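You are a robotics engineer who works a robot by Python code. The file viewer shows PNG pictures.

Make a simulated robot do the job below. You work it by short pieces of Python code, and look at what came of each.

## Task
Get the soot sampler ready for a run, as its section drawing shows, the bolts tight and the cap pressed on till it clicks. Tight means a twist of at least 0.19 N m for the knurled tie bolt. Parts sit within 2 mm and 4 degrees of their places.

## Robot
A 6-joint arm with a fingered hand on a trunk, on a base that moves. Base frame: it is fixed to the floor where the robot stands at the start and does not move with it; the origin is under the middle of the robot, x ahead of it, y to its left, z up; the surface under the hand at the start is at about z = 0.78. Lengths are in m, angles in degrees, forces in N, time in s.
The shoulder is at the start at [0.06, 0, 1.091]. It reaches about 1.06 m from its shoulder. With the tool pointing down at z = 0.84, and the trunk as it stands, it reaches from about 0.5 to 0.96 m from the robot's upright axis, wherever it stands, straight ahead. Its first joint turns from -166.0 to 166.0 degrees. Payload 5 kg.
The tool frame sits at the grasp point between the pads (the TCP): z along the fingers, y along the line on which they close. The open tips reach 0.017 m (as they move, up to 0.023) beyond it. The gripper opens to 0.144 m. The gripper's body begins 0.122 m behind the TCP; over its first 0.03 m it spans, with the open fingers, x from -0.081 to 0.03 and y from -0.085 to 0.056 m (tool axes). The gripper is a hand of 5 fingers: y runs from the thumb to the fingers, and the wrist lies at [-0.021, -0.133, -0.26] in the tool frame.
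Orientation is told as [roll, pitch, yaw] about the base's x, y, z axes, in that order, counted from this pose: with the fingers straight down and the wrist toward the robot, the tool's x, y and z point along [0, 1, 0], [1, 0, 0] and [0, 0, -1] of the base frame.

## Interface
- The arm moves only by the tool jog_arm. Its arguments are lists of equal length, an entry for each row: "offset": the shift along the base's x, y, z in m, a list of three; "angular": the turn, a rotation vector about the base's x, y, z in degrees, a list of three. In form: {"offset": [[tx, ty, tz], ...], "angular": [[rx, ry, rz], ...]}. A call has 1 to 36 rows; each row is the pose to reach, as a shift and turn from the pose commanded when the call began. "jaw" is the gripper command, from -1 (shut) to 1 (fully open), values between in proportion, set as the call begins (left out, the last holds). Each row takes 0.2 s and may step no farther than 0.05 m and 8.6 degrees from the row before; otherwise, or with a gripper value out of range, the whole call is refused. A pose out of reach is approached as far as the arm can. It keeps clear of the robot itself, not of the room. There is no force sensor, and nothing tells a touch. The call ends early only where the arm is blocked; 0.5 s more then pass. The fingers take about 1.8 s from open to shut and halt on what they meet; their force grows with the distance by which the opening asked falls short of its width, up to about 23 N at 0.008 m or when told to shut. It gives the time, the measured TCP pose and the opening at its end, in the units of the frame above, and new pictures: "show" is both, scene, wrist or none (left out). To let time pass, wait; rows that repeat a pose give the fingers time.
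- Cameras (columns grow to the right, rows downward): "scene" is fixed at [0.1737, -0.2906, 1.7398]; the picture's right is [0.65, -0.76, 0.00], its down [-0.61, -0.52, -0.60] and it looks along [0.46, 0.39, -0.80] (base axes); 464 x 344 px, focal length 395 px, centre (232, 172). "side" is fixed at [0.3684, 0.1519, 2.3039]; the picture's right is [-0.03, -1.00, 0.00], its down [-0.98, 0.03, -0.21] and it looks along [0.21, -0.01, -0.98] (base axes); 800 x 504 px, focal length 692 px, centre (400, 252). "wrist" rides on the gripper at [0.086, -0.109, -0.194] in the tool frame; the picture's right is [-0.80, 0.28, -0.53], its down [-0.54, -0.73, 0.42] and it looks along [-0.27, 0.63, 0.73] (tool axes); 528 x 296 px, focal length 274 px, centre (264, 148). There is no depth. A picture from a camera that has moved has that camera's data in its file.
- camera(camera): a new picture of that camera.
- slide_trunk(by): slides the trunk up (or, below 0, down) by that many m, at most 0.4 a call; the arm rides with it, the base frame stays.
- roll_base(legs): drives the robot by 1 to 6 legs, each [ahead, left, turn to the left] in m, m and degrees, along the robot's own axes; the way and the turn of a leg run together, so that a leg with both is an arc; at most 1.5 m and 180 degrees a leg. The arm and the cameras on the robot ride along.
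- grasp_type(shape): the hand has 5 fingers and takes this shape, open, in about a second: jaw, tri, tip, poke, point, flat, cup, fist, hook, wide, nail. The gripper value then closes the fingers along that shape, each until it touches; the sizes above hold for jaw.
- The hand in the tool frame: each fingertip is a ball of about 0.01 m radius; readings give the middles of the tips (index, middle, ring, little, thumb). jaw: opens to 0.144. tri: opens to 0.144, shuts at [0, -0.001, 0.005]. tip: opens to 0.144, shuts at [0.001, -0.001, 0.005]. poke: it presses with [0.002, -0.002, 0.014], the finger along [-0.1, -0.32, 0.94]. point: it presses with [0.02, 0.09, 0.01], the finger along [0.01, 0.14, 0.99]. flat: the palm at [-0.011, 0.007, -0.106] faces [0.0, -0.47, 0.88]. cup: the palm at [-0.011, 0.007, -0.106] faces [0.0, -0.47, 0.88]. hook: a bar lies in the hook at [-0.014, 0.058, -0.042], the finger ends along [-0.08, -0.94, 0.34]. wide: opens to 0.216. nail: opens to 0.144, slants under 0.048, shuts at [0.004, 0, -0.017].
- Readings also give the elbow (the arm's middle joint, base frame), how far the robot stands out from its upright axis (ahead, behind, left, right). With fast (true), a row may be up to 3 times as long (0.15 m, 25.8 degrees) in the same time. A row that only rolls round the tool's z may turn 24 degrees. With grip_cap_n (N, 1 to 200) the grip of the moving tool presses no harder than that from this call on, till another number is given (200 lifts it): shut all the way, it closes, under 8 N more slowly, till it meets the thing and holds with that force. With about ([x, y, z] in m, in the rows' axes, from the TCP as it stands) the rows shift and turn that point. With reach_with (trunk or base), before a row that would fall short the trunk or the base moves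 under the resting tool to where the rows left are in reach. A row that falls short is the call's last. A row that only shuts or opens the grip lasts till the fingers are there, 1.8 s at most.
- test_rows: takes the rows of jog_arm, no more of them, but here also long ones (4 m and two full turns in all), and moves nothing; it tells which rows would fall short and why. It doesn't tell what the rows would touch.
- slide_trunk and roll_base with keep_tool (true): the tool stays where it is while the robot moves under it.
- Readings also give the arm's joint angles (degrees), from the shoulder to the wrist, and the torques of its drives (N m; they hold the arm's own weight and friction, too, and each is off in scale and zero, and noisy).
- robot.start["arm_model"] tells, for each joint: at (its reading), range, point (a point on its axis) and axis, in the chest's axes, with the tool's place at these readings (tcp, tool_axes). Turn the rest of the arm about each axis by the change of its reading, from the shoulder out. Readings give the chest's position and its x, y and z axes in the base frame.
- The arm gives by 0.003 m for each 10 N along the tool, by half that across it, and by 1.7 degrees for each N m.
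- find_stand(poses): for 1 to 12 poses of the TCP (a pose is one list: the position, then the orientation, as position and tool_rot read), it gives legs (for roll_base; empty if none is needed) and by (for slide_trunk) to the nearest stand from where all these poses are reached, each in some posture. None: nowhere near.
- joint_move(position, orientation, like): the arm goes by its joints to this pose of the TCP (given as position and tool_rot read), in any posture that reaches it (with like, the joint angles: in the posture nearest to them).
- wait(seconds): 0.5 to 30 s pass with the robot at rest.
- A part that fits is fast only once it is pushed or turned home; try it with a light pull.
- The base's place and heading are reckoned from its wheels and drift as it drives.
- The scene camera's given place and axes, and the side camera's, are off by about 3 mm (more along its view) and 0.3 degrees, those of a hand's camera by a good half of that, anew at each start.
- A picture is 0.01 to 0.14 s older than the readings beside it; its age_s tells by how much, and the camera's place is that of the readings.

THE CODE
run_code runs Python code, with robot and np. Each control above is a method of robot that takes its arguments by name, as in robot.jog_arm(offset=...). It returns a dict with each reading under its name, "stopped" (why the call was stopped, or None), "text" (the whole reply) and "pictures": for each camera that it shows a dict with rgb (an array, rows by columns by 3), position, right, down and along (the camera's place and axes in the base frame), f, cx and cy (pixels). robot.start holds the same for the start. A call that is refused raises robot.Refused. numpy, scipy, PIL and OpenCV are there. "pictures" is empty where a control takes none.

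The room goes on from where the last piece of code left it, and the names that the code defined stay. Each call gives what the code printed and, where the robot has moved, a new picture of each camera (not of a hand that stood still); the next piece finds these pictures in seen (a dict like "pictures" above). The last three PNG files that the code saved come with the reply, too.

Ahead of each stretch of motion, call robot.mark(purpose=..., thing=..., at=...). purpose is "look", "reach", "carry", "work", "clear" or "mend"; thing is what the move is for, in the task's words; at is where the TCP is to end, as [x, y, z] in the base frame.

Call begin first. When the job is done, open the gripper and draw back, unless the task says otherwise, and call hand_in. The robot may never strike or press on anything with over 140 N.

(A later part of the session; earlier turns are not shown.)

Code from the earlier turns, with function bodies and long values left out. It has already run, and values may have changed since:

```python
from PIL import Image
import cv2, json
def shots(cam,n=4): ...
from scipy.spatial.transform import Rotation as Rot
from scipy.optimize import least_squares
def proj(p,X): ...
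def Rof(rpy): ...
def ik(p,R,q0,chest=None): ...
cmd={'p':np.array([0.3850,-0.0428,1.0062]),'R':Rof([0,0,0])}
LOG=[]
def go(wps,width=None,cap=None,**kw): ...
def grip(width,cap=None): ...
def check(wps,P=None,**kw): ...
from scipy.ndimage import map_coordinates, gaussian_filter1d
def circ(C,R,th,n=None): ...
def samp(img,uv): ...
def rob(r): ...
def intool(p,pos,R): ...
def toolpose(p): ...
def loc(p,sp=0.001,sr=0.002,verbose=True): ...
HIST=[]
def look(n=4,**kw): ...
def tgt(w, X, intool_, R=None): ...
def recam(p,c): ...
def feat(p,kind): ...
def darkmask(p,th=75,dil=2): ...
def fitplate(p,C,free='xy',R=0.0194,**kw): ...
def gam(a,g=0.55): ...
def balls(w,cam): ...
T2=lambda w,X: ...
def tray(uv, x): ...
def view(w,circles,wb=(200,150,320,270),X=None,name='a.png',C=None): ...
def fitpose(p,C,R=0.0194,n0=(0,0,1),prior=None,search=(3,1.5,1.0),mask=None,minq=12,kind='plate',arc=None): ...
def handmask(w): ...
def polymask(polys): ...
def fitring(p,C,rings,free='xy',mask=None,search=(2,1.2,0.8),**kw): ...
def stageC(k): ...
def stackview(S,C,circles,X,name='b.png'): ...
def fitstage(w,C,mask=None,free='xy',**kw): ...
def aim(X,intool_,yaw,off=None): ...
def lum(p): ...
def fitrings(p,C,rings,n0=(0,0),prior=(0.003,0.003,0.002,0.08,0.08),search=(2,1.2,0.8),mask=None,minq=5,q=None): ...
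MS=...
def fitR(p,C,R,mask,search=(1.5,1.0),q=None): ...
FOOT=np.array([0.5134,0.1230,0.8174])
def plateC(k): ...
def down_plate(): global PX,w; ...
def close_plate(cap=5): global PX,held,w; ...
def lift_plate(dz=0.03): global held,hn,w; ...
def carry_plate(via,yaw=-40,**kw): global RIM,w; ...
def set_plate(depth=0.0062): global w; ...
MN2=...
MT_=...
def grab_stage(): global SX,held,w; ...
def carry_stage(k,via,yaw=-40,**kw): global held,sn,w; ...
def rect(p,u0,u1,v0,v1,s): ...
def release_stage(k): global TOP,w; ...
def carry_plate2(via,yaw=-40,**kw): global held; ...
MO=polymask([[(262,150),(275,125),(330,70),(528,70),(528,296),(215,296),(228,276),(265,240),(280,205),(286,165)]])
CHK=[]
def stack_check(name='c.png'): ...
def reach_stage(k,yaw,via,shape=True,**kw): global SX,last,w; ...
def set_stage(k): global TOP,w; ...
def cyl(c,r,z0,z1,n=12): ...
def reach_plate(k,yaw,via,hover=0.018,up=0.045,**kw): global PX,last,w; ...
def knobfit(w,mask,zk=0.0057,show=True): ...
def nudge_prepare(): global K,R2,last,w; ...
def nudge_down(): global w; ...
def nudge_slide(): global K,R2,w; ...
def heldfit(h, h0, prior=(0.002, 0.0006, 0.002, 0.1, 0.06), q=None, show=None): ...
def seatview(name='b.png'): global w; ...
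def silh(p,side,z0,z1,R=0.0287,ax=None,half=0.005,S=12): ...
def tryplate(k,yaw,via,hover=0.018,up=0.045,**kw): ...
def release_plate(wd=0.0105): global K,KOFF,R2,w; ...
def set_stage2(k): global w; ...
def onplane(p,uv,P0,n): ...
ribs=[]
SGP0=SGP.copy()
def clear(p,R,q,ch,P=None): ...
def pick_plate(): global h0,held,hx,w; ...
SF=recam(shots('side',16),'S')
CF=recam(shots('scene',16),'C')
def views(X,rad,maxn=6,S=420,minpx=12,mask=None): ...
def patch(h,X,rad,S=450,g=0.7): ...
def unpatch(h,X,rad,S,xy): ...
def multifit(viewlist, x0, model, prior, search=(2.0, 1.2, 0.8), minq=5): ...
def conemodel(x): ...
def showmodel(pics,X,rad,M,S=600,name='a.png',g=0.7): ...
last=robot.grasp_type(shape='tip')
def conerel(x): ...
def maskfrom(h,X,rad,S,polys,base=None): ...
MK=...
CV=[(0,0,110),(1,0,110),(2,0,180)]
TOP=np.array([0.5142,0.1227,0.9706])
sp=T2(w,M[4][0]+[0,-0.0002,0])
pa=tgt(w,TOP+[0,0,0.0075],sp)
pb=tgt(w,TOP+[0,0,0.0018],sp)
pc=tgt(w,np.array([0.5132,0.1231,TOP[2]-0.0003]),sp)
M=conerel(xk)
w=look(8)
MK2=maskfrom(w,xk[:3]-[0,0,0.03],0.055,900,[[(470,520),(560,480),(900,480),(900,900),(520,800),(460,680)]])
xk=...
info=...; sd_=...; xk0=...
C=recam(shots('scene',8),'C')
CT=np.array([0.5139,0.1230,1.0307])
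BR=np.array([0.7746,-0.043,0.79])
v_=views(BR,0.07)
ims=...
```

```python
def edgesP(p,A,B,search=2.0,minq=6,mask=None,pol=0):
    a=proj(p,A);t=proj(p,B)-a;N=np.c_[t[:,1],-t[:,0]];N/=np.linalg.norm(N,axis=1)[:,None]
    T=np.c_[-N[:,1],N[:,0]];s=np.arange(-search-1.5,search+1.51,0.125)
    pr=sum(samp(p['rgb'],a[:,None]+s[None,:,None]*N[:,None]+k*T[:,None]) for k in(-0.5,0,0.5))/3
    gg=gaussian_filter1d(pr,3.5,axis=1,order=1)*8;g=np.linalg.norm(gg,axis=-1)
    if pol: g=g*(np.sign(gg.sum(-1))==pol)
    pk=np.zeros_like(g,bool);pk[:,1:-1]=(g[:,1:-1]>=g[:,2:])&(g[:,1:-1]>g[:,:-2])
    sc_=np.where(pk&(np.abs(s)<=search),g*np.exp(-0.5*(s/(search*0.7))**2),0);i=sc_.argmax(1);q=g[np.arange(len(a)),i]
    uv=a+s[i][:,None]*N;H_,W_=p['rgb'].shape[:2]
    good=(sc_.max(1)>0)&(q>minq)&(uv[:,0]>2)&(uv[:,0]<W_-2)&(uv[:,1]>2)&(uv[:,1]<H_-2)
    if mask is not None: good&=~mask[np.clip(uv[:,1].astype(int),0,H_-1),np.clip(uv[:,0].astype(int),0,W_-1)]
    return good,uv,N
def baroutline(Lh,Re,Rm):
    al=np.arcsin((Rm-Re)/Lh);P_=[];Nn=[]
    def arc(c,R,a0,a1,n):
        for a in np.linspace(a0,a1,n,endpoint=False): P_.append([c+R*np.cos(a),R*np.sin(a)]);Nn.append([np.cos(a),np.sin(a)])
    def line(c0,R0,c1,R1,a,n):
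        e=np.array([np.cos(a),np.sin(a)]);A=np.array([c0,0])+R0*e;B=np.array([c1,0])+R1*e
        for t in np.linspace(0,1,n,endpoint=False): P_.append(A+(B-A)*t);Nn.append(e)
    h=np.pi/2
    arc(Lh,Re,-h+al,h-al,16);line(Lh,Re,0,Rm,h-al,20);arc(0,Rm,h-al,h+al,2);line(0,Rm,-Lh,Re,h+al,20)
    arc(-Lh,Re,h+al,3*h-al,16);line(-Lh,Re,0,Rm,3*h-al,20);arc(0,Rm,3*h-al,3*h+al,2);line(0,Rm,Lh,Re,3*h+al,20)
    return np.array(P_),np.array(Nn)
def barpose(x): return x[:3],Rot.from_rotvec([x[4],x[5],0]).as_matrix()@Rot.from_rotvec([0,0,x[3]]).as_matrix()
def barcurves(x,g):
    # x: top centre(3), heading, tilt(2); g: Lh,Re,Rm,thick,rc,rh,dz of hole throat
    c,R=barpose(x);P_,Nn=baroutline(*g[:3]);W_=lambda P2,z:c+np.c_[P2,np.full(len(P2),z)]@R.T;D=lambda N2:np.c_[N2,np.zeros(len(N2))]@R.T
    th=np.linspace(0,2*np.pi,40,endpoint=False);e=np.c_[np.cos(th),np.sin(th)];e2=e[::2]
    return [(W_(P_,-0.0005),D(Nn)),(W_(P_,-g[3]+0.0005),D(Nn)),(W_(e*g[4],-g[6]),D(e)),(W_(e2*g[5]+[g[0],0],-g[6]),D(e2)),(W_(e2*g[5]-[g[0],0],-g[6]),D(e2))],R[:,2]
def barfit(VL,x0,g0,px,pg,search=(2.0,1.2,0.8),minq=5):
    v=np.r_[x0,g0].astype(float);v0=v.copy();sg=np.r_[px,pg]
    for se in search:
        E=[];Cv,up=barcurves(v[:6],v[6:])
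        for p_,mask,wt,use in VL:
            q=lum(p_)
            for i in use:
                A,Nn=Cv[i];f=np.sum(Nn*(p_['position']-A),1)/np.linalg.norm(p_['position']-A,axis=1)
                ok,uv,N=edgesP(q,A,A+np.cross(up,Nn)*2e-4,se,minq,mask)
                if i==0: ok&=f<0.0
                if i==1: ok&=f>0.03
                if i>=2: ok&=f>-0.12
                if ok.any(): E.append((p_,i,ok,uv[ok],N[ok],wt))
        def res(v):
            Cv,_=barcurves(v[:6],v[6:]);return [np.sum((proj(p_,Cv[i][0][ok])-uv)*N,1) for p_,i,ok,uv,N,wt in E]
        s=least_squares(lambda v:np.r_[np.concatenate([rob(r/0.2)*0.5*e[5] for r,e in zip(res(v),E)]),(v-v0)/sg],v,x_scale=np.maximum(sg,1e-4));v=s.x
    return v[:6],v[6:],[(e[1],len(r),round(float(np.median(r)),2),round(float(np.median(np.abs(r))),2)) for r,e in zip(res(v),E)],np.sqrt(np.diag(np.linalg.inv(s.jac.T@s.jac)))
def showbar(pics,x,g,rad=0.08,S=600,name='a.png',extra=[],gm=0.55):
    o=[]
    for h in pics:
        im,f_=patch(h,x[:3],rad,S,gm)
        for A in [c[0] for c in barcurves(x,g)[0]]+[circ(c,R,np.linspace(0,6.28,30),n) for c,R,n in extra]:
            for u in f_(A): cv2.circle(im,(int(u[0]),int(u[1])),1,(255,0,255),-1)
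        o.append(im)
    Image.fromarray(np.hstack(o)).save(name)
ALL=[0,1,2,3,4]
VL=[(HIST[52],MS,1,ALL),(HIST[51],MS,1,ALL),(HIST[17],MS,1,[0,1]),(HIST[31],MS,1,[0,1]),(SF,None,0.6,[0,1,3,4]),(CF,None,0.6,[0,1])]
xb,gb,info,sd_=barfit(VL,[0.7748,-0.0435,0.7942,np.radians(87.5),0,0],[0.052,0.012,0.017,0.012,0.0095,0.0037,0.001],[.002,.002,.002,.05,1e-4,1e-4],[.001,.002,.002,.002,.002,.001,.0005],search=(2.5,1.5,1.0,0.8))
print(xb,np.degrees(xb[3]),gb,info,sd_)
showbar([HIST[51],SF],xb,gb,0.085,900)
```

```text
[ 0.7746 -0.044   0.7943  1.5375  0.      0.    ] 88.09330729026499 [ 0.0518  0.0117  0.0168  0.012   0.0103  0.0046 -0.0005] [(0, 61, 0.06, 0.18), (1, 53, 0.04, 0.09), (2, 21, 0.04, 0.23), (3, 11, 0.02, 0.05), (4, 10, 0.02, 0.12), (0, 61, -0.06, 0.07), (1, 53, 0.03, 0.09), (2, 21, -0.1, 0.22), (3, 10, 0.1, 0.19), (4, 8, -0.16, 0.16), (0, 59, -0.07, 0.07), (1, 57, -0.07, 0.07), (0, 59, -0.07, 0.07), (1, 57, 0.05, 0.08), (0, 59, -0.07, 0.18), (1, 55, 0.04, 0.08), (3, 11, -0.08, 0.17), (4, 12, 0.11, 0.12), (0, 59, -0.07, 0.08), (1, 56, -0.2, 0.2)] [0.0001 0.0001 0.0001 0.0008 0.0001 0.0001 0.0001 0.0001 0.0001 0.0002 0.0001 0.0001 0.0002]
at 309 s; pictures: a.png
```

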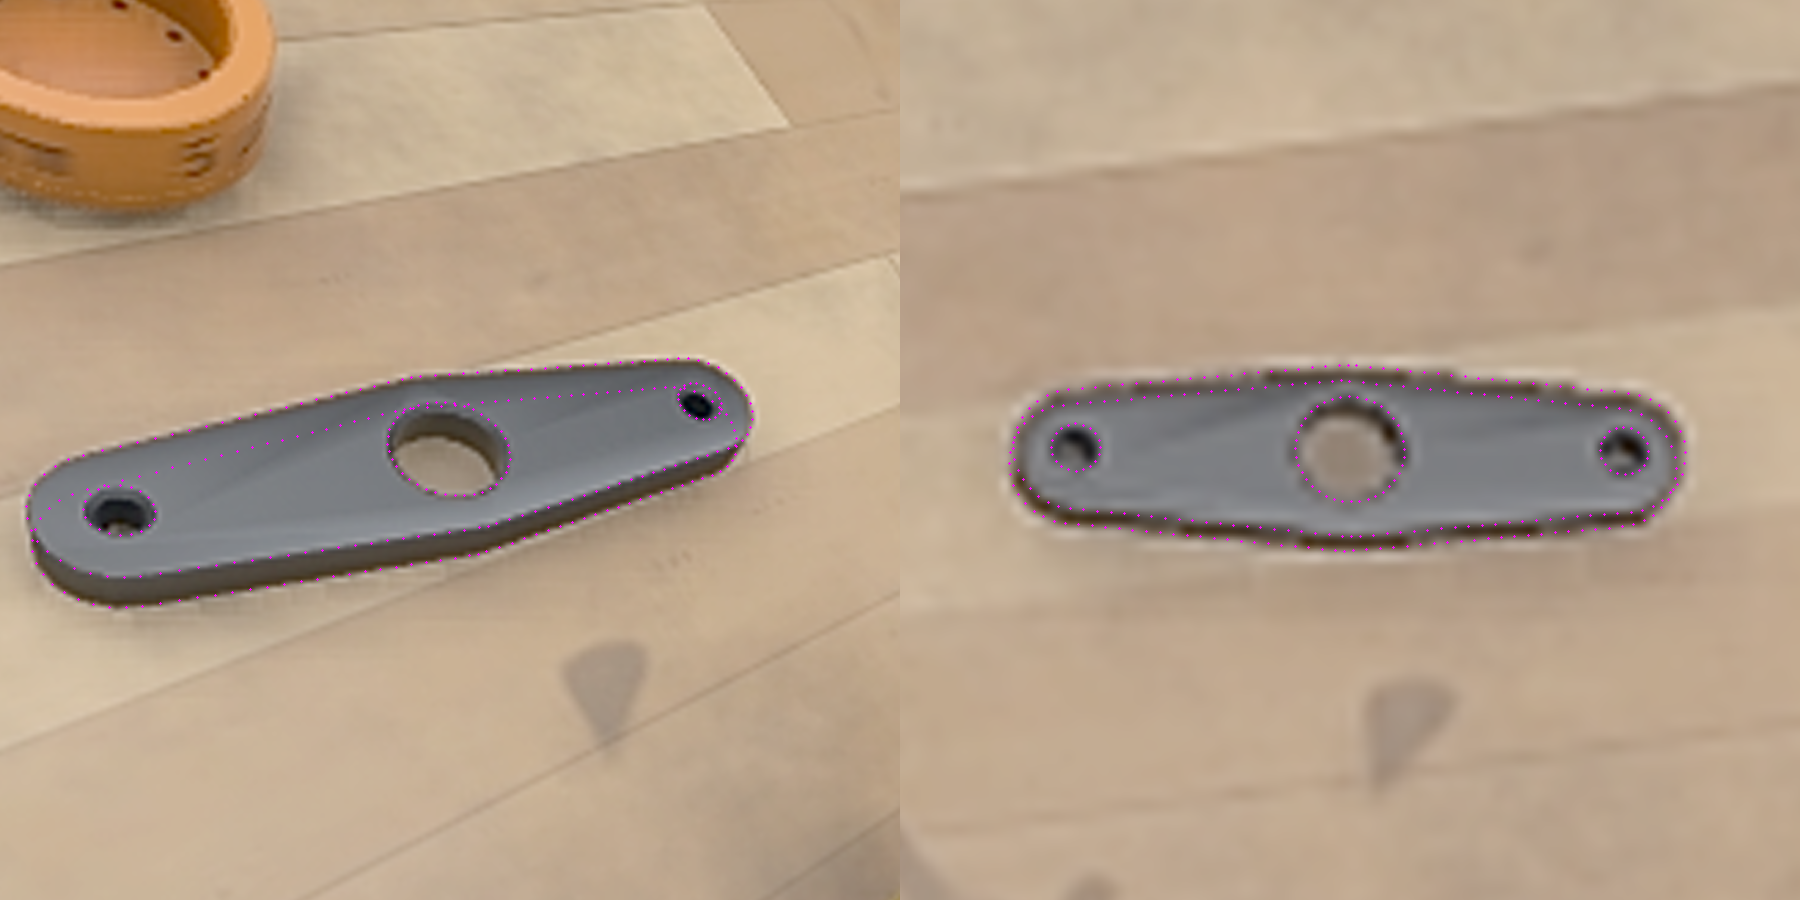

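```python
STK=np.vstack([cyl(FOOT,0.029,0.82,0.98),cyl(FOOT,0.016,0.985,1.0),cyl(FOOT,0.009,1.0,1.031)])
SGP=np.vstack([SGP0]+ribs[:2]+[STK])
yb=np.degrees(xb[3])-90
p=aim(xb[:3],[0.003,-0.0028,0.018],yb)
wp=[([0.60,0.09,1.075],-30),([0.75,-0.03,0.95],yb),(p+[0,0,0.04],yb),(p,yb),(p-[0,0,0.035],yb)]
check(wp,v=0.2,blend=0.07)
ch=np.array(last['chest position'])
for P_,y_ in[(p,yb),([0.7,0.0,1.0],0),([0.6,0.07,1.05],3),([0.516,0.121,1.05],5.7),([0.516,0.121,0.995],5.7)]:
    q,e=ik(np.array(P_),Rof([0,0,y_]),np.array([10,30,0,90,20,30,-20.]),ch);print(q.round(),e,clear(np.array(P_),Rof([0,0,y_]),q,ch,SGP0))
# posts
PL=np.array([0.5083,0.1749,0.818]);PR=np.array([0.5185,0.0717,0.818])
for P_ in(PL,PR):
    v_=views(P_,0.02);print([(i,round(d,3),u.round()) for d,i,u,r in v_][:8])
vl=views(PL,0.02);vr=views(PR,0.02)
ims=[patch(HIST[i],PL,0.02,450)[0] for d,i,u,r in vl[:2]]+[patch(SF,PL,0.02,450)[0],patch(CF,PL,0.02,450)[0]]
ims2=[patch(HIST[i],PR,0.02,450)[0] for d,i,u,r in vr[:2]]
while len(ims2)<2: ims2.append(ims[0]*0)
ims2+=[patch(SF,PR,0.02,450)[0],patch(CF,PR,0.02,450)[0]]
Image.fromarray(np.vstack([np.hstack(ims),np.hstack(ims2)])).save('a.png')
```

```text
rows 15 qmin [ -1. -13.   0.  78. -48.  22. -62.] qmax [ 23.  53.   0. 125.  36.  50.  47.] maxstep [ 3.  6.  0.  6. 10.  5. 15.] clear [0.093 0.117 0.02 ]
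every row is in reach
fingertips at the last pose, as now bent (base frame): [[0.803, -0.047, 0.769], [0.771, -0.058, 0.842], [0.766, -0.081, 0.854], [0.764, -0.097, 0.863], [0.75, -0.045, 0.77]]
[ 23.  49.   0.  79.  31.  24. -58.] 3.253752206359423e-11 [0.095 0.232 0.08 ]
[ 22.  22.   0.  94.  16.  37. -49.] 1.296696241342902e-07 [0.196 0.352 0.127]
[ 19.   2.   0. 112.  14.  39. -48.] 5.426867034562021e-11 [0.314 0.361 0.227]
[ 16. -13.   0. 127.  14.  38. -48.] 1.2838584508000274e-11 [0.36  0.326 0.296]
[ 16.  -9.   0. 132.  24.  29. -54.] 1.2007853644896964e-11 [0.332 0.298 0.268]
[(16, np.float64(0.19), array([202., 228.])), (17, np.float64(0.191), array([203., 227.])), (15, np.float64(0.204), array([191., 232.])), (31, np.float64(0.207), array([191., 234.])), (24, np.float64(0.211), array([192., 236.])), (18, np.float64(0.215), array([186., 237.])), (30, np.float64(0.219), array([185., 238.])), (23, np.float64(0.221), array([187., 237.]))]
[(67, np.float64(0.143), array([ 59., 236.])), (66, np.float64(0.168), array([ 59., 245.])), (18, np.float64(0.281), array([281., 202.])), (30, np.float64(0.285), array([279., 204.])), (23, np.float64(0.287), array([280., 203.])), (42, np.float64(0.29), array([276., 204.])), (36, np.float64(0.293), array([275., 205.])), (32, np.float64(0.3), array([268., 208.]))]
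at 309 s; pictures: scene, wrist, side, a.png
```

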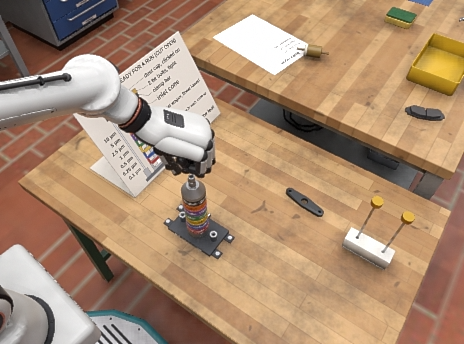

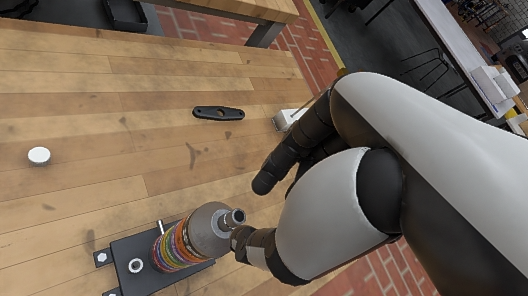

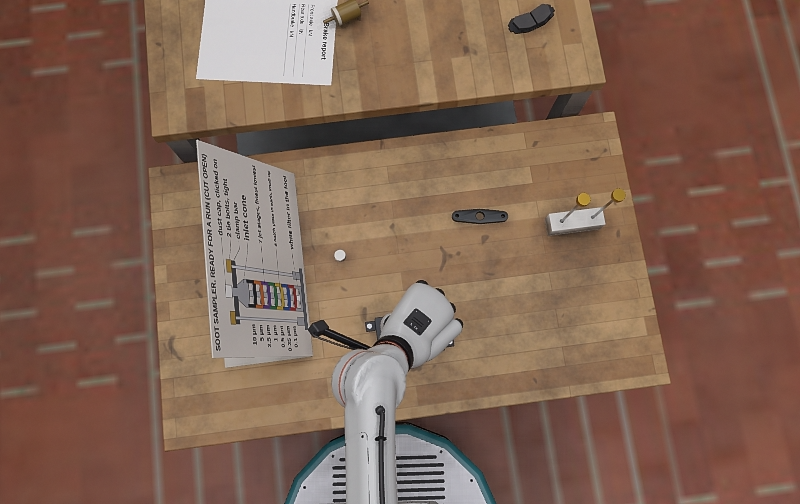

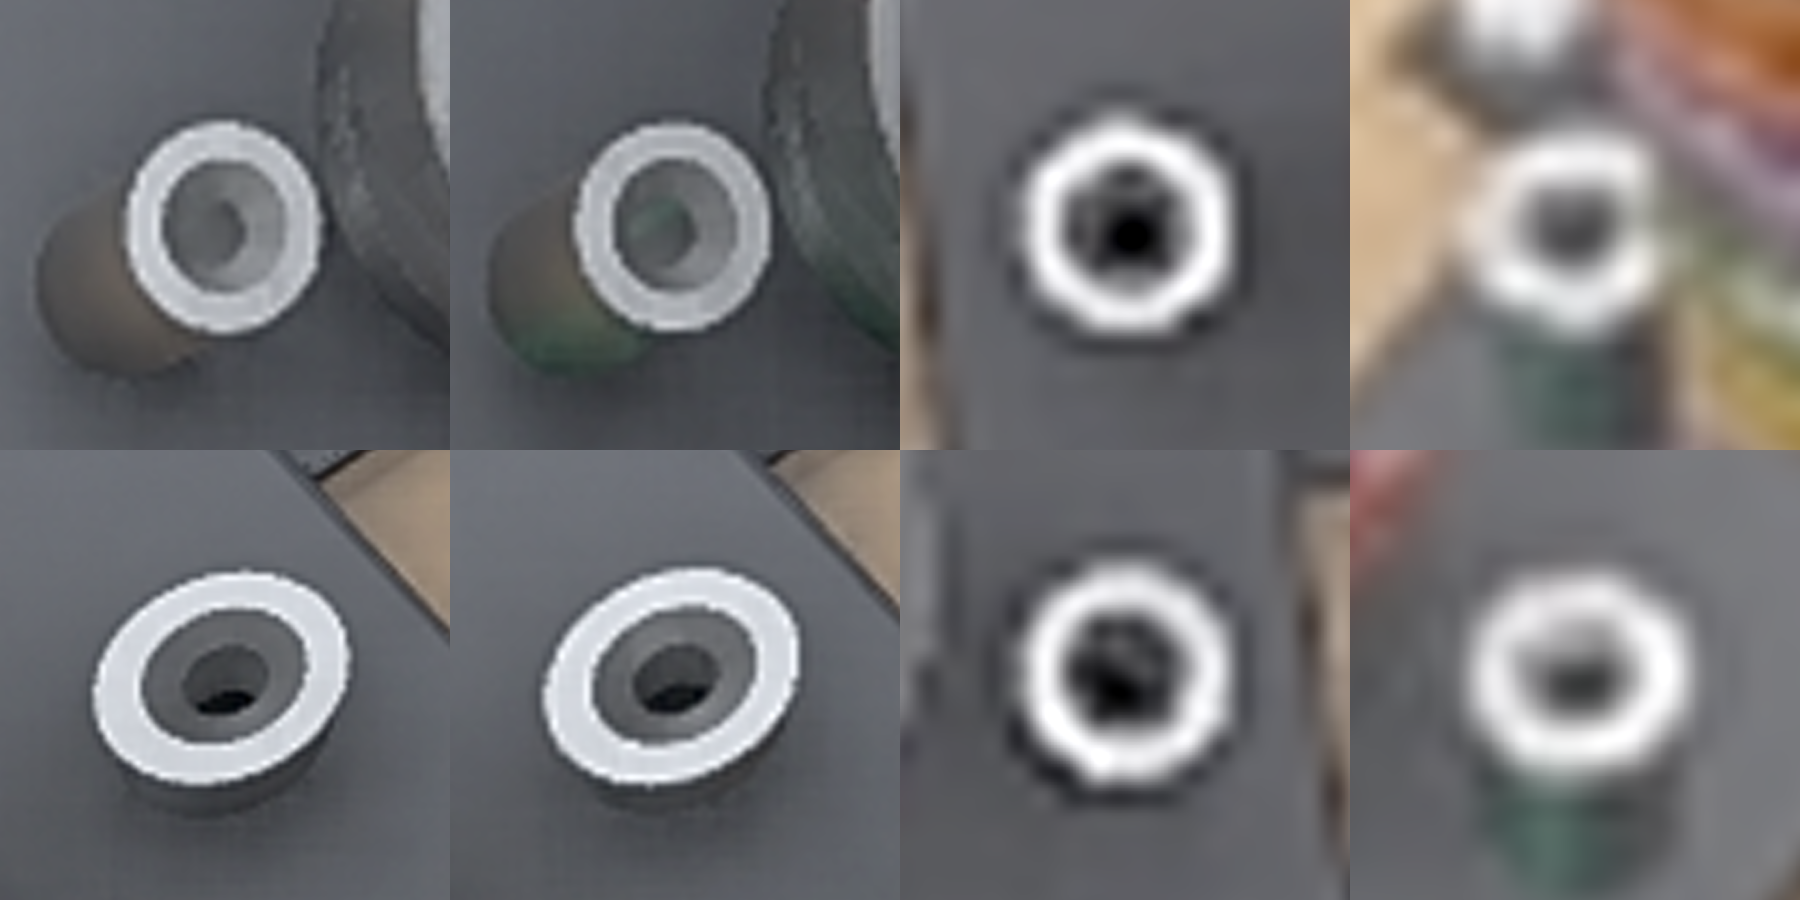

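```python
postm=lambda x:[(x[:3],x[3],None),(x[:3],x[4],None)]
PP=[]
for P_,vv in((PL,[16,17,15,31]),(PR,[67,66])):
    x,info,sd_=multifit([(HIST[i],[(0,0,180),(1,0,180)],MS,1) for i in vv]+[(SF,[(0,0,180)],None,0.6),(CF,[(0,0,180)],None,0.5)],np.r_[P_,0.0092,0.0058],postm,[.002,.002,.002,.001,.001]);print(x,sd_);PP.append(x[:3])
PL,PR=PP;d=PL-PR;print(np.linalg.norm(d),np.degrees(np.arctan2(d[1],d[0])),(PL+PR)/2)
robot.mark(purpose='reach',thing='clamp bar',at=[0.777,-0.046,0.776])
last=robot.grasp_type(shape='nail')
p=aim(xb[:3],[0.003,-0.0028,0.016],yb)
wp=[([0.61,0.085,1.08],-30),([0.755,-0.03,0.95],yb),(p+[0,0,0.04],yb),(p,yb)]
go(wp,width=0.044,cap=12,v=0.18,blend=0.07)
print(last['fingertips'])
w=look(6)
x2,_,info,sd_=barfit([(w,MT_|MN2,1,ALL)],xb,gb,[.002,.002,1e-5,.03,1e-4,1e-4],[1e-6]*7);print(x2,np.degrees(x2[3]),info,T2(w,x2[:3]))
showbar([w],x2,gb,0.085,1000)
```

```text
[0.5083 0.1747 0.8178 0.0091 0.0059] [0.     0.0002 0.0004 0.     0.    ]
[0.5186 0.0716 0.817  0.0091 0.0059] [0.0001 0.0001 0.0007 0.     0.    ]
0.10370692743683416 95.70462454409108 [0.5135 0.1232 0.8174]
t 314.2 n 15 cmd [ 0.7768 -0.0458  0.8085] [ 0.   0.  -1.9] err mm [-0.1  0.7 -0.7] rot [-0.2, -0.1, -2.1] w 0.0431 q [22.4, 49.0, 0.0, 79.2, 31.2, 23.2, -57.8] chz 1.0909
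[[0.0013, 0.0326, -0.0159], [-0.012, -0.0049, -0.0666], [-0.0346, -0.0107, -0.0786], [-0.0519, -0.0106, -0.0875], [0.0032, -0.0333, -0.0171]]
loc n 100 rms 0.72 dx [-0.7  1.   1.2] [-0.2   0.   -0.11] tool [ 0.7777 -0.046   0.811 ] [-0.42 -0.18 -2.1 ] -cmd [ 0.9 -0.2  2.6]
[ 0.7746 -0.0441  0.7943  1.5373  0.      0.    ] 88.08198168866745 [(0, 31, 0.04, 0.09), (1, 33, 0.05, 0.07), (2, 15, -0.07, 0.19), (3, 11, 0.05, 0.05)] [ 0.0019 -0.0032  0.0167]
at 314 s; pictures: scene, wrist, side, a.png
```

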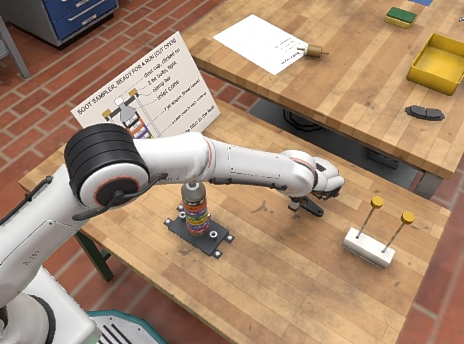

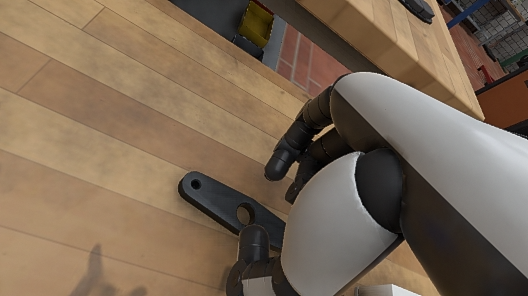

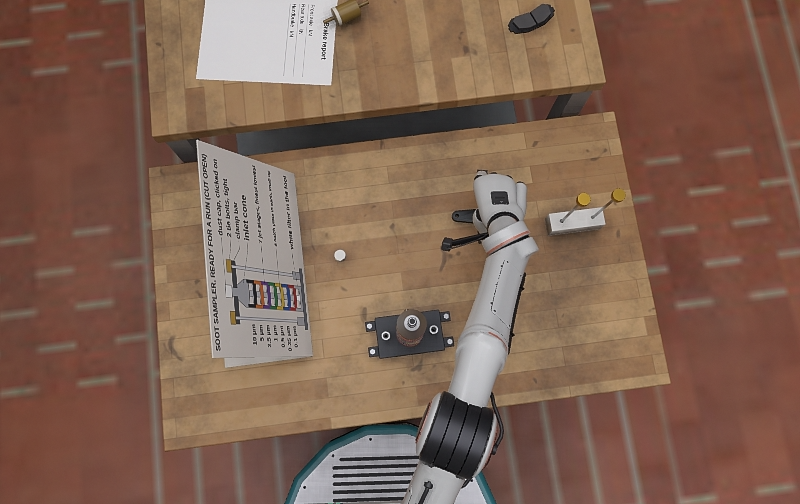

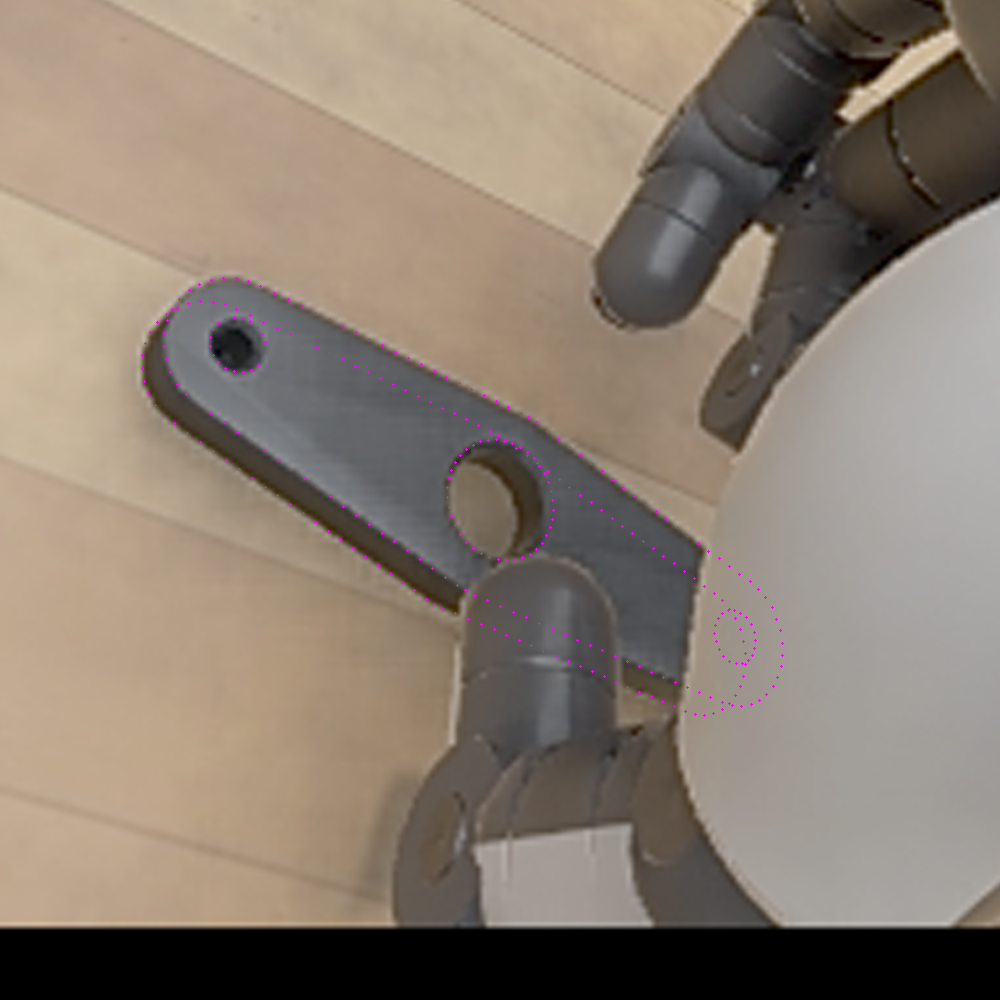

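```python
xb=x2.copy()
GB=np.array([0.0027,-0.0028,-0.0163])
p=tgt(w,xb[:3],GB)
go([(np.r_[p[:2],cmd['p'][2]-0.012],None),(p,None)],v=0.045,blend=0.004,v1=0.008,d1=0.004)
print(last['fingertips'][0],last['fingertips'][4],last['joint torques'],LOG[-2][2]['joint torques'])
w=look(6);print(T2(w,xb[:3]))
d=T2(w,xb[:3])-GB
if np.linalg.norm(d[:2])<0.0016 and abs(d[2])<0.0015:
    grip(0,cap=10)
    w=look(6);print(T2(w,xb[:3]),w['tips'])
showbar([w],xb,gb,0.085,1000)
```

```text
t 315.9 n 7 cmd [ 0.7765 -0.0468  0.7754] [ 0.   0.  -1.9] err mm [ 0.3  0.3 -0.2] rot [-0.2, 0.3, -1.9] w 0.0431 q [22.5, 52.5, 0.0, 78.2, 35.8, 21.3, -61.8] chz 1.0909
[0.0013, 0.0326, -0.0159] [0.0032, -0.0333, -0.0171] [0.33, -36.45, -1.83, -15.66, 0.9, -0.91, -0.19] [0.32, -35.22, -1.72, -16.26, 0.75, -0.92, -0.12]
loc n 96 rms 0.71 dx [-0.8  0.   0.2] [-0.14 -0.11  0.01] tool [ 0.7779 -0.0468  0.7774] [-0.37  0.08 -2.08] -cmd [1.4 0.  2. ]
[ 0.0025 -0.0034 -0.0169]
t 317.4 n 1 cmd [ 0.7765 -0.0468  0.7754] [ 0.   0.  -1.9] err mm [ 0.4  0.7 -1. ] rot [-0.2, 0.3, -2.1] w 0.0288 q [22.5, 52.5, 0.0, 78.4, 36.0, 21.2, -61.9] chz 1.0909
tips [0.0027, 0.0226, -0.0176] [0.002, -0.0274, -0.0181]
loc n 97 rms 0.69 dx [0.9 1.1 0.6] [-0.17 -0.1  -0.05] tool [ 0.7773 -0.0467  0.7772] [-0.32  0.06 -2.07] -cmd [0.8 0.1 1.8]
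[ 0.0025 -0.0027 -0.017 ] [[ 0.0027  0.0226 -0.0176]
 [ 0.002  -0.0274 -0.0181]]
at 317 s; pictures: scene, wrist, side, a.png
```

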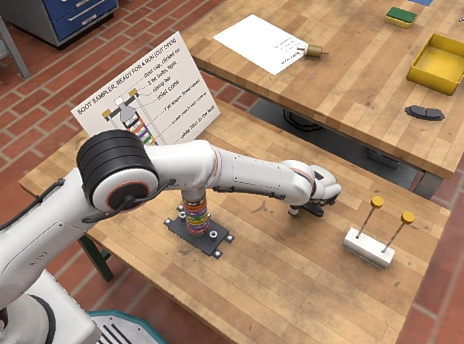

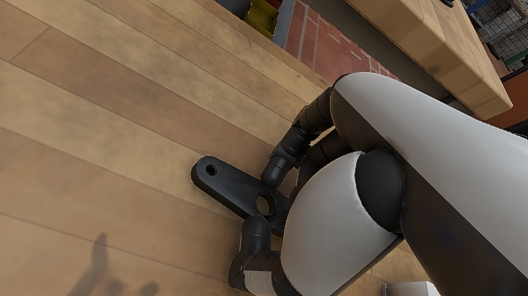

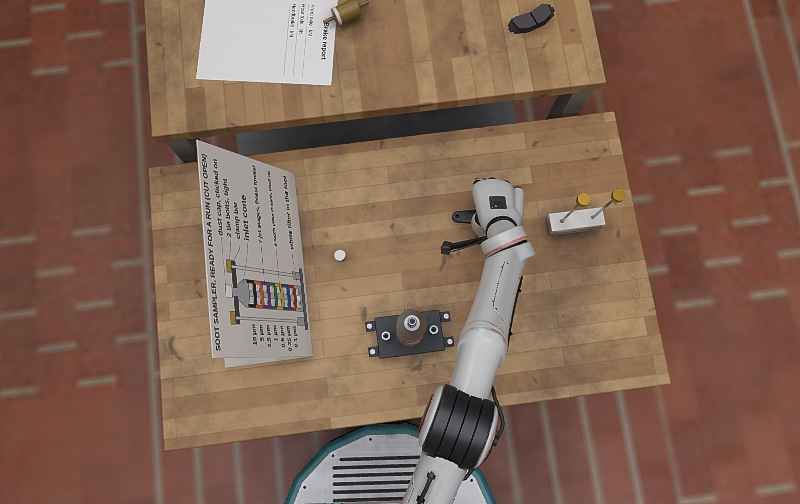

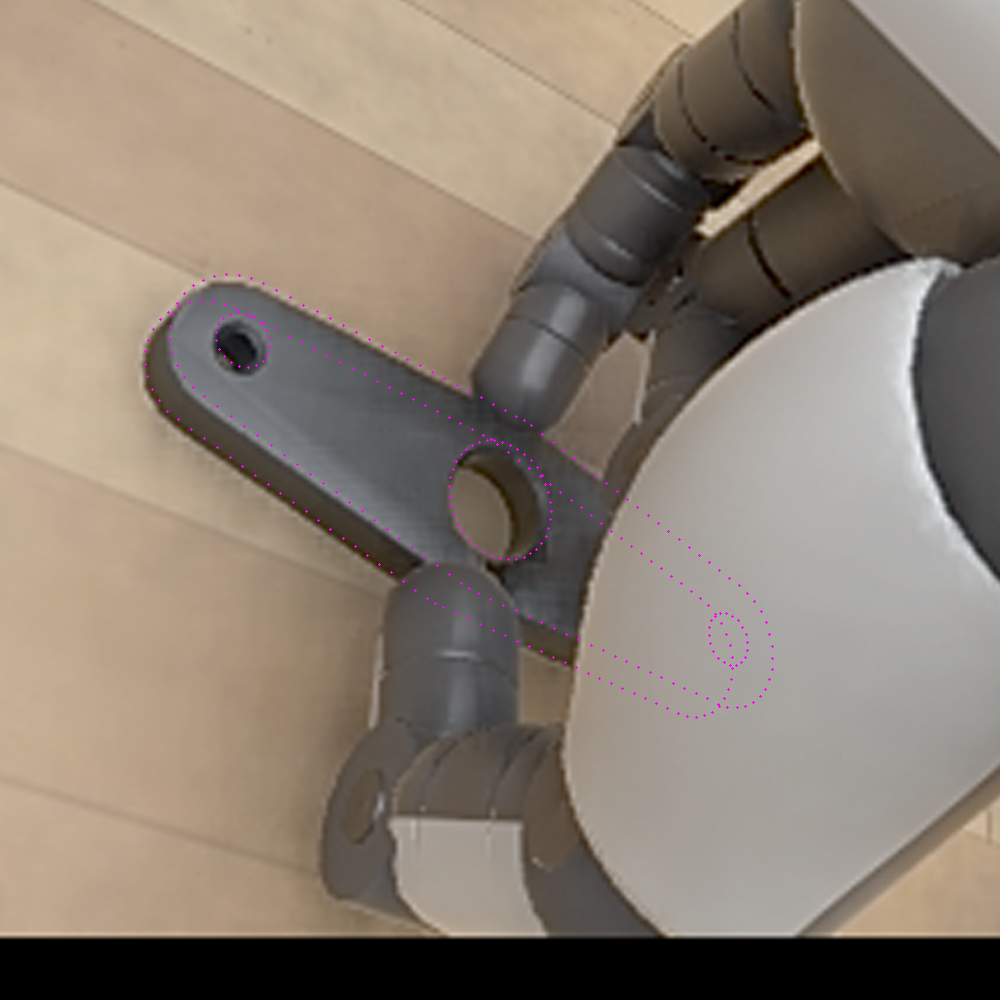

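```python
MB=maskfrom(w,xb[:3],0.085,1000,[[(372,600),(420,550),(480,555),(530,610),(530,720),(555,720),(570,600),(595,490),(560,440),(500,440),(462,385),(620,130),(760,-50),(1400,-50),(1400,1100),(310,1100),(310,800),(365,700)]])
xb0,_,info,sd_=barfit([(w,MB,1,ALL)],xb,gb,[.002,.002,1e-5,.03,1e-4,1e-4],[1e-6]*7);print(xb0,np.degrees(xb0[3]),info,T2(w,xb0[:3]))
def barintool(w,x): c,R=barpose(x);return T2(w,c),w['tR'].T@R
def barfromtool(w,c,R):
    Rw=w['tR']@R;z=Rw[:,2];ax=np.cross([0,0,1],z);rv=ax/max(np.linalg.norm(ax),1e-9)*np.arcsin(min(1,np.linalg.norm(ax)))
    R1=Rot.from_rotvec(-rv).as_matrix()@Rw
    return np.r_[w['tp']+w['tR']@c,np.arctan2(R1[1,0],R1[0,0]),rv[:2]]
bc,bR=barintool(w,xb0)
robot.mark(purpose='carry',thing='clamp bar',at=[0.517,0.121,0.994])
go([(cmd['p']+[0,0,0.04],None)],v=0.07,v0=0.02,d0=0.004)
print(last['fingertips'][0],last['fingertips'][4])
w=look(6)
x1,_,info,sd_=barfit([(w,MB,1,ALL)],barfromtool(w,bc,bR),gb,[.001,.001,.002,.03,0.08,0.05],[1e-6]*7,search=(3,2,1.2,0.8));print(x1[:3],np.degrees(x1[3:]),info,sd_[:6],T2(w,x1[:3]))
showbar([w],x1,gb,0.085,1000)
```

```text
[ 0.7739 -0.0442  0.7943  1.548   0.      0.    ] 88.6922449239274 [(0, 24, 0.13, 0.19), (1, 28, 0.04, 0.04), (2, 19, 0.15, 0.2), (3, 11, 0.02, 0.17)] [ 0.0023 -0.0035 -0.017 ]
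t 318.8 n 5 cmd [ 0.7765 -0.0468  0.8154] [ 0.   0.  -1.9] err mm [-0.4  0.6 -0.4] rot [-0.2, 0.2, -2.1] w 0.0272 q [22.5, 48.5, 0.0, 79.1, 29.6, 24.2, -56.7] chz 1.0908
[0.0026, 0.0231, -0.0163] [0.002, -0.0274, -0.0181]
loc n 106 rms 0.72 dx [0.4 1.1 1.5] [-0.2  -0.04  0.01] tool [ 0.7771 -0.0465  0.8179] [-0.32  0.04 -2.08] -cmd [0.6 0.3 2.5]
[ 0.7735 -0.0439  0.8342] [88.1741  1.3332 -0.3897] [(0, 26, 0.03, 0.07), (1, 29, 0.02, 0.08), (2, 20, 0.02, 0.31), (3, 10, -0.02, 0.15)] [0.0002 0.0001 0.0004 0.0065 0.0119 0.0106] [ 0.0023 -0.0037 -0.0164]
at 319 s; pictures: scene, wrist, side, a.png
```

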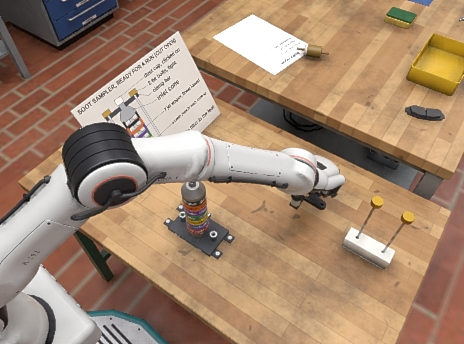

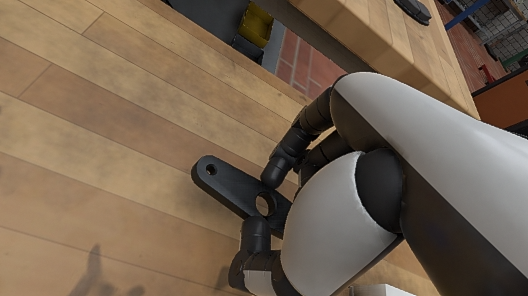

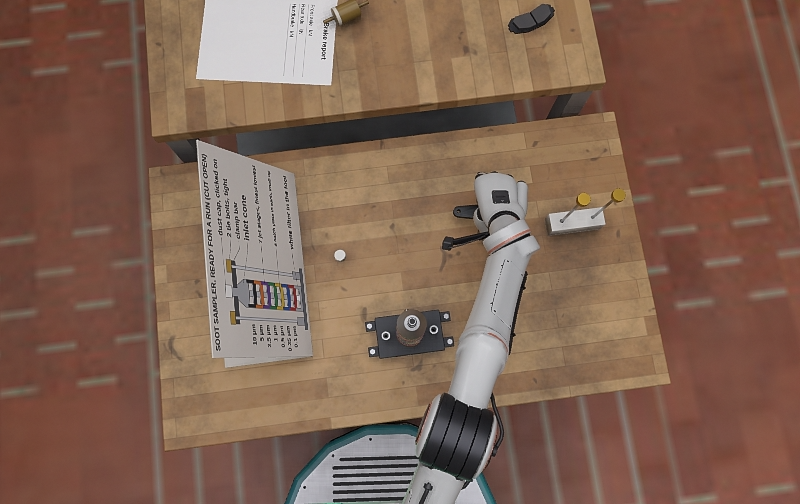

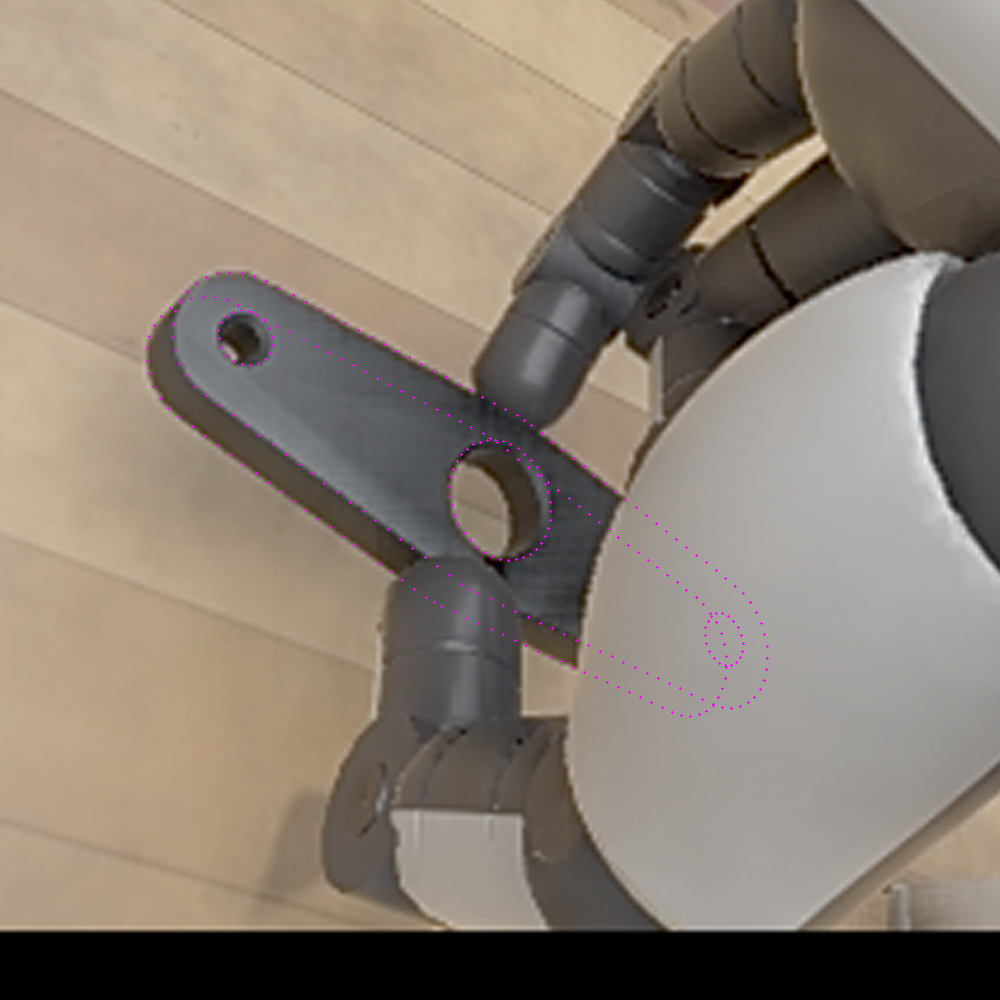

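```python
bc,bR=barintool(w,x1)
YB=5.4
OFB=np.array([0.0005,-0.0005,0.002])
p=aim(CT+[0,0,0.021],bc,YB,OFB)
wp=[(cmd['p']+[-0.02,0.012,0.10],None),([0.675,0.025,1.062],2),(p+[0,0,0.018],YB),(p,YB)]
check(wp,v=0.17,acc=0.3,blend=0.06)
go(wp,v=0.17,acc=0.3,blend=0.06)
w=look(8)
x1,_,info,sd_=barfit([(w,MB,1,[0,1,3])],barfromtool(w,bc,bR),gb,[.0007,.0007,.0007,.02,0.04,0.03],[1e-6]*7,search=(2,1.2,0.8));print(x1[:3],np.degrees(x1[3:]),info,sd_[:6],T2(w,x1[:3]))
C=recam(shots('scene',8),'C');S=recam(shots('side',8),'S')
ex_=conerel(np.r_[CT,0,0])
showbar([w,C,S],x1,gb,0.085,640,extra=[ex_[0],ex_[1],ex_[5],(PL,0.0091,None),(PR,0.0091,None)])
```

```text
rows 17 qmin [ 16. -12.   0.  80.  13.  25. -57.] qmax [ 23.  48.   0. 129.  30.  41. -48.] maxstep [1. 5. 0. 6. 3. 2. 2.] clear [0.094 0.122 0.   ]
every row is in reach
fingertips at the last pose, as now bent (base frame): [[0.54, 0.127, 1.049], [0.516, 0.109, 1.117], [0.515, 0.085, 1.126], [0.516, 0.068, 1.133], [0.491, 0.122, 1.051]]
t 323.2 n 17 cmd [0.5173 0.1215 1.0333] [0.  0.  5.4] err mm [-1.2  0.6  0.1] rot [0.3, 0.0, 5.4] w 0.0271 q [15.9, -11.7, 0.0, 128.7, 16.8, 35.4, -48.9] chz 1.0909
loc n 203 rms 0.84 dx [ 1.1  0.3 -0.4] [-0.09 -0.07  0.01] tool [0.5192 0.1216 1.0351] [ 0.06 -0.07  5.34] -cmd [1.9 0.1 1.7]
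[0.5152 0.1234 1.0512] [95.4497  2.1031 -0.6625] [(0, 26, -0.02, 0.08), (1, 30, -0.06, 0.07), (3, 11, 0.06, 0.06)] [0.0003 0.0001 0.0005 0.0063 0.0109 0.0145] [ 0.0022 -0.0038 -0.0162]
at 323 s; pictures: scene, wrist, side, a.png
```

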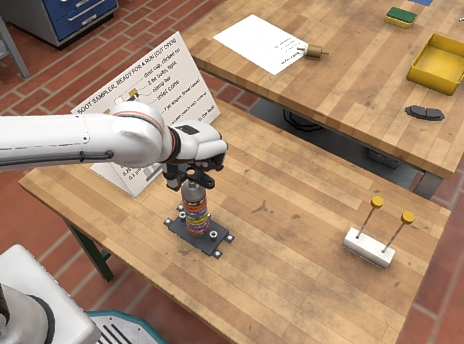

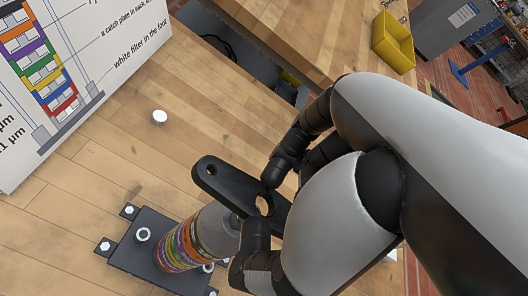

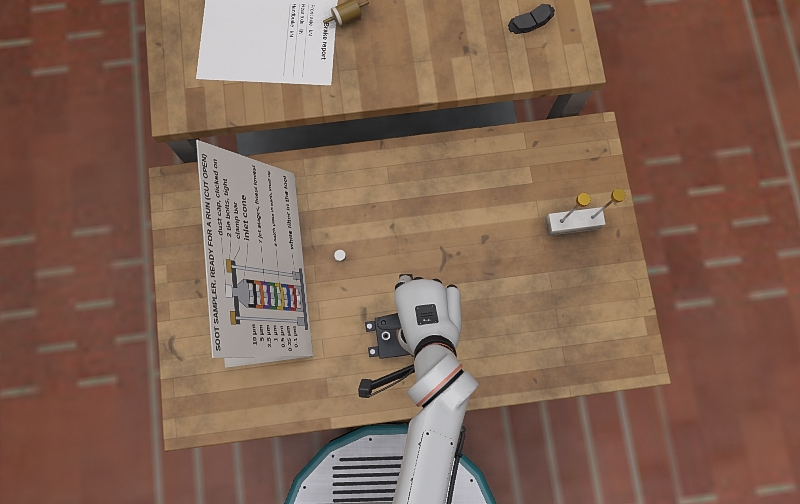

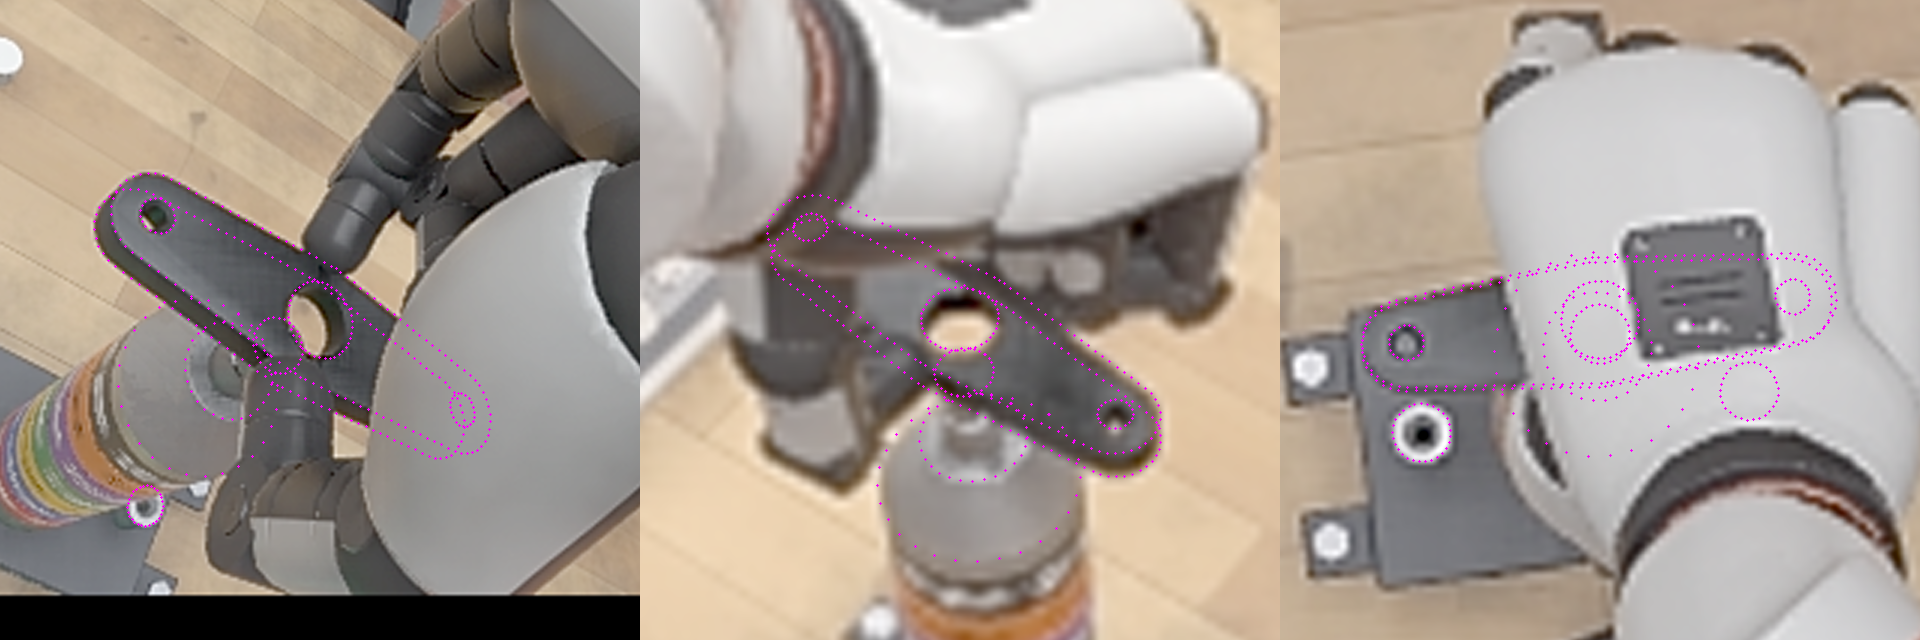

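```python
def maskany(h,X,rad,S,polys):
    m=np.zeros(h['rgb'].shape[:2],np.uint8)
    for po in polys: cv2.fillPoly(m,[np.round(np.array([unpatch(h,X,rad,S,q) for q in po])).astype(np.int32)],1)
    return m>0
MCb=maskany(C,x1[:3],0.085,640,[[(0,0),(640,0),(640,330),(440,340),(350,290),(280,290),(270,360),(330,380),(400,440),(380,480),(0,500)]])
MSb=maskany(S,x1[:3],0.085,640,[[(200,0),(640,0),(640,640),(200,640)],[(0,300),(85,300),(120,285),(60,260),(0,260)]])
x2,_,info,sd_=barfit([(w,MB,1,[0,1,3]),(C,MCb,0.7,[0,1,4]),(S,MSb,0.7,[0,1,3])],x1,gb,[.002,.002,.002,.03,0.05,0.03],[1e-6]*7,search=(1.2,0.8));print(x2[:3],np.degrees(x2[3:]),info,sd_[:6],T2(w,x2[:3]))
xk,info,sd_=multifit([(w,[(0,0,70),(1,10,60)],MB,1),(C,[(0,0,100),(1,0,80)],None,0.6)],np.r_[CT,0,0],conerel,[.002,.002,0.0005,1e-4,1e-4],search=(1.2,0.8));print('cone',xk,info,sd_)
x,info,sd_=multifit([(w,[(0,0,180),(1,0,180)],None,1)],np.r_[PL,0.0091,0.0059],postm,[.002,.002,1e-5,.001,.001]);print('postL',x-np.r_[PL,0,0])
Sb=CHK[-1][1]
showbar([w,C],x2,gb,0.07,900,extra=[ex_[0],ex_[1],ex_[5]])
```

```text
[0.5149 0.1235 1.0518] [95.3663  1.9166 -0.2255] [(0, 27, -0.03, 0.07), (1, 29, -0.1, 0.1), (3, 11, 0.1, 0.1), (0, 12, -0.3, 0.3), (1, 17, -0.18, 0.18), (4, 10, -0.51, 0.58), (0, 15, 0.09, 0.15), (1, 14, 0.22, 0.35), (3, 20, 0.15, 0.15)] [0.0002 0.0001 0.0005 0.0051 0.0091 0.0138] [ 0.0022 -0.004  -0.0168]
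cone [ 0.5138  0.1222  1.0307  0.     -0.    ] [(0, 11, -0.04, 0.06), (1, 19, 0.07, 0.14), (0, 25, 0.01, 0.26), (1, 32, -0.13, 0.24)] [0.0002 0.0002 0.0004 0.0001 0.0001]
postL [-0.0001 -0.0001 -0.      0.0092  0.0057]
at 323 s; pictures: a.png
```

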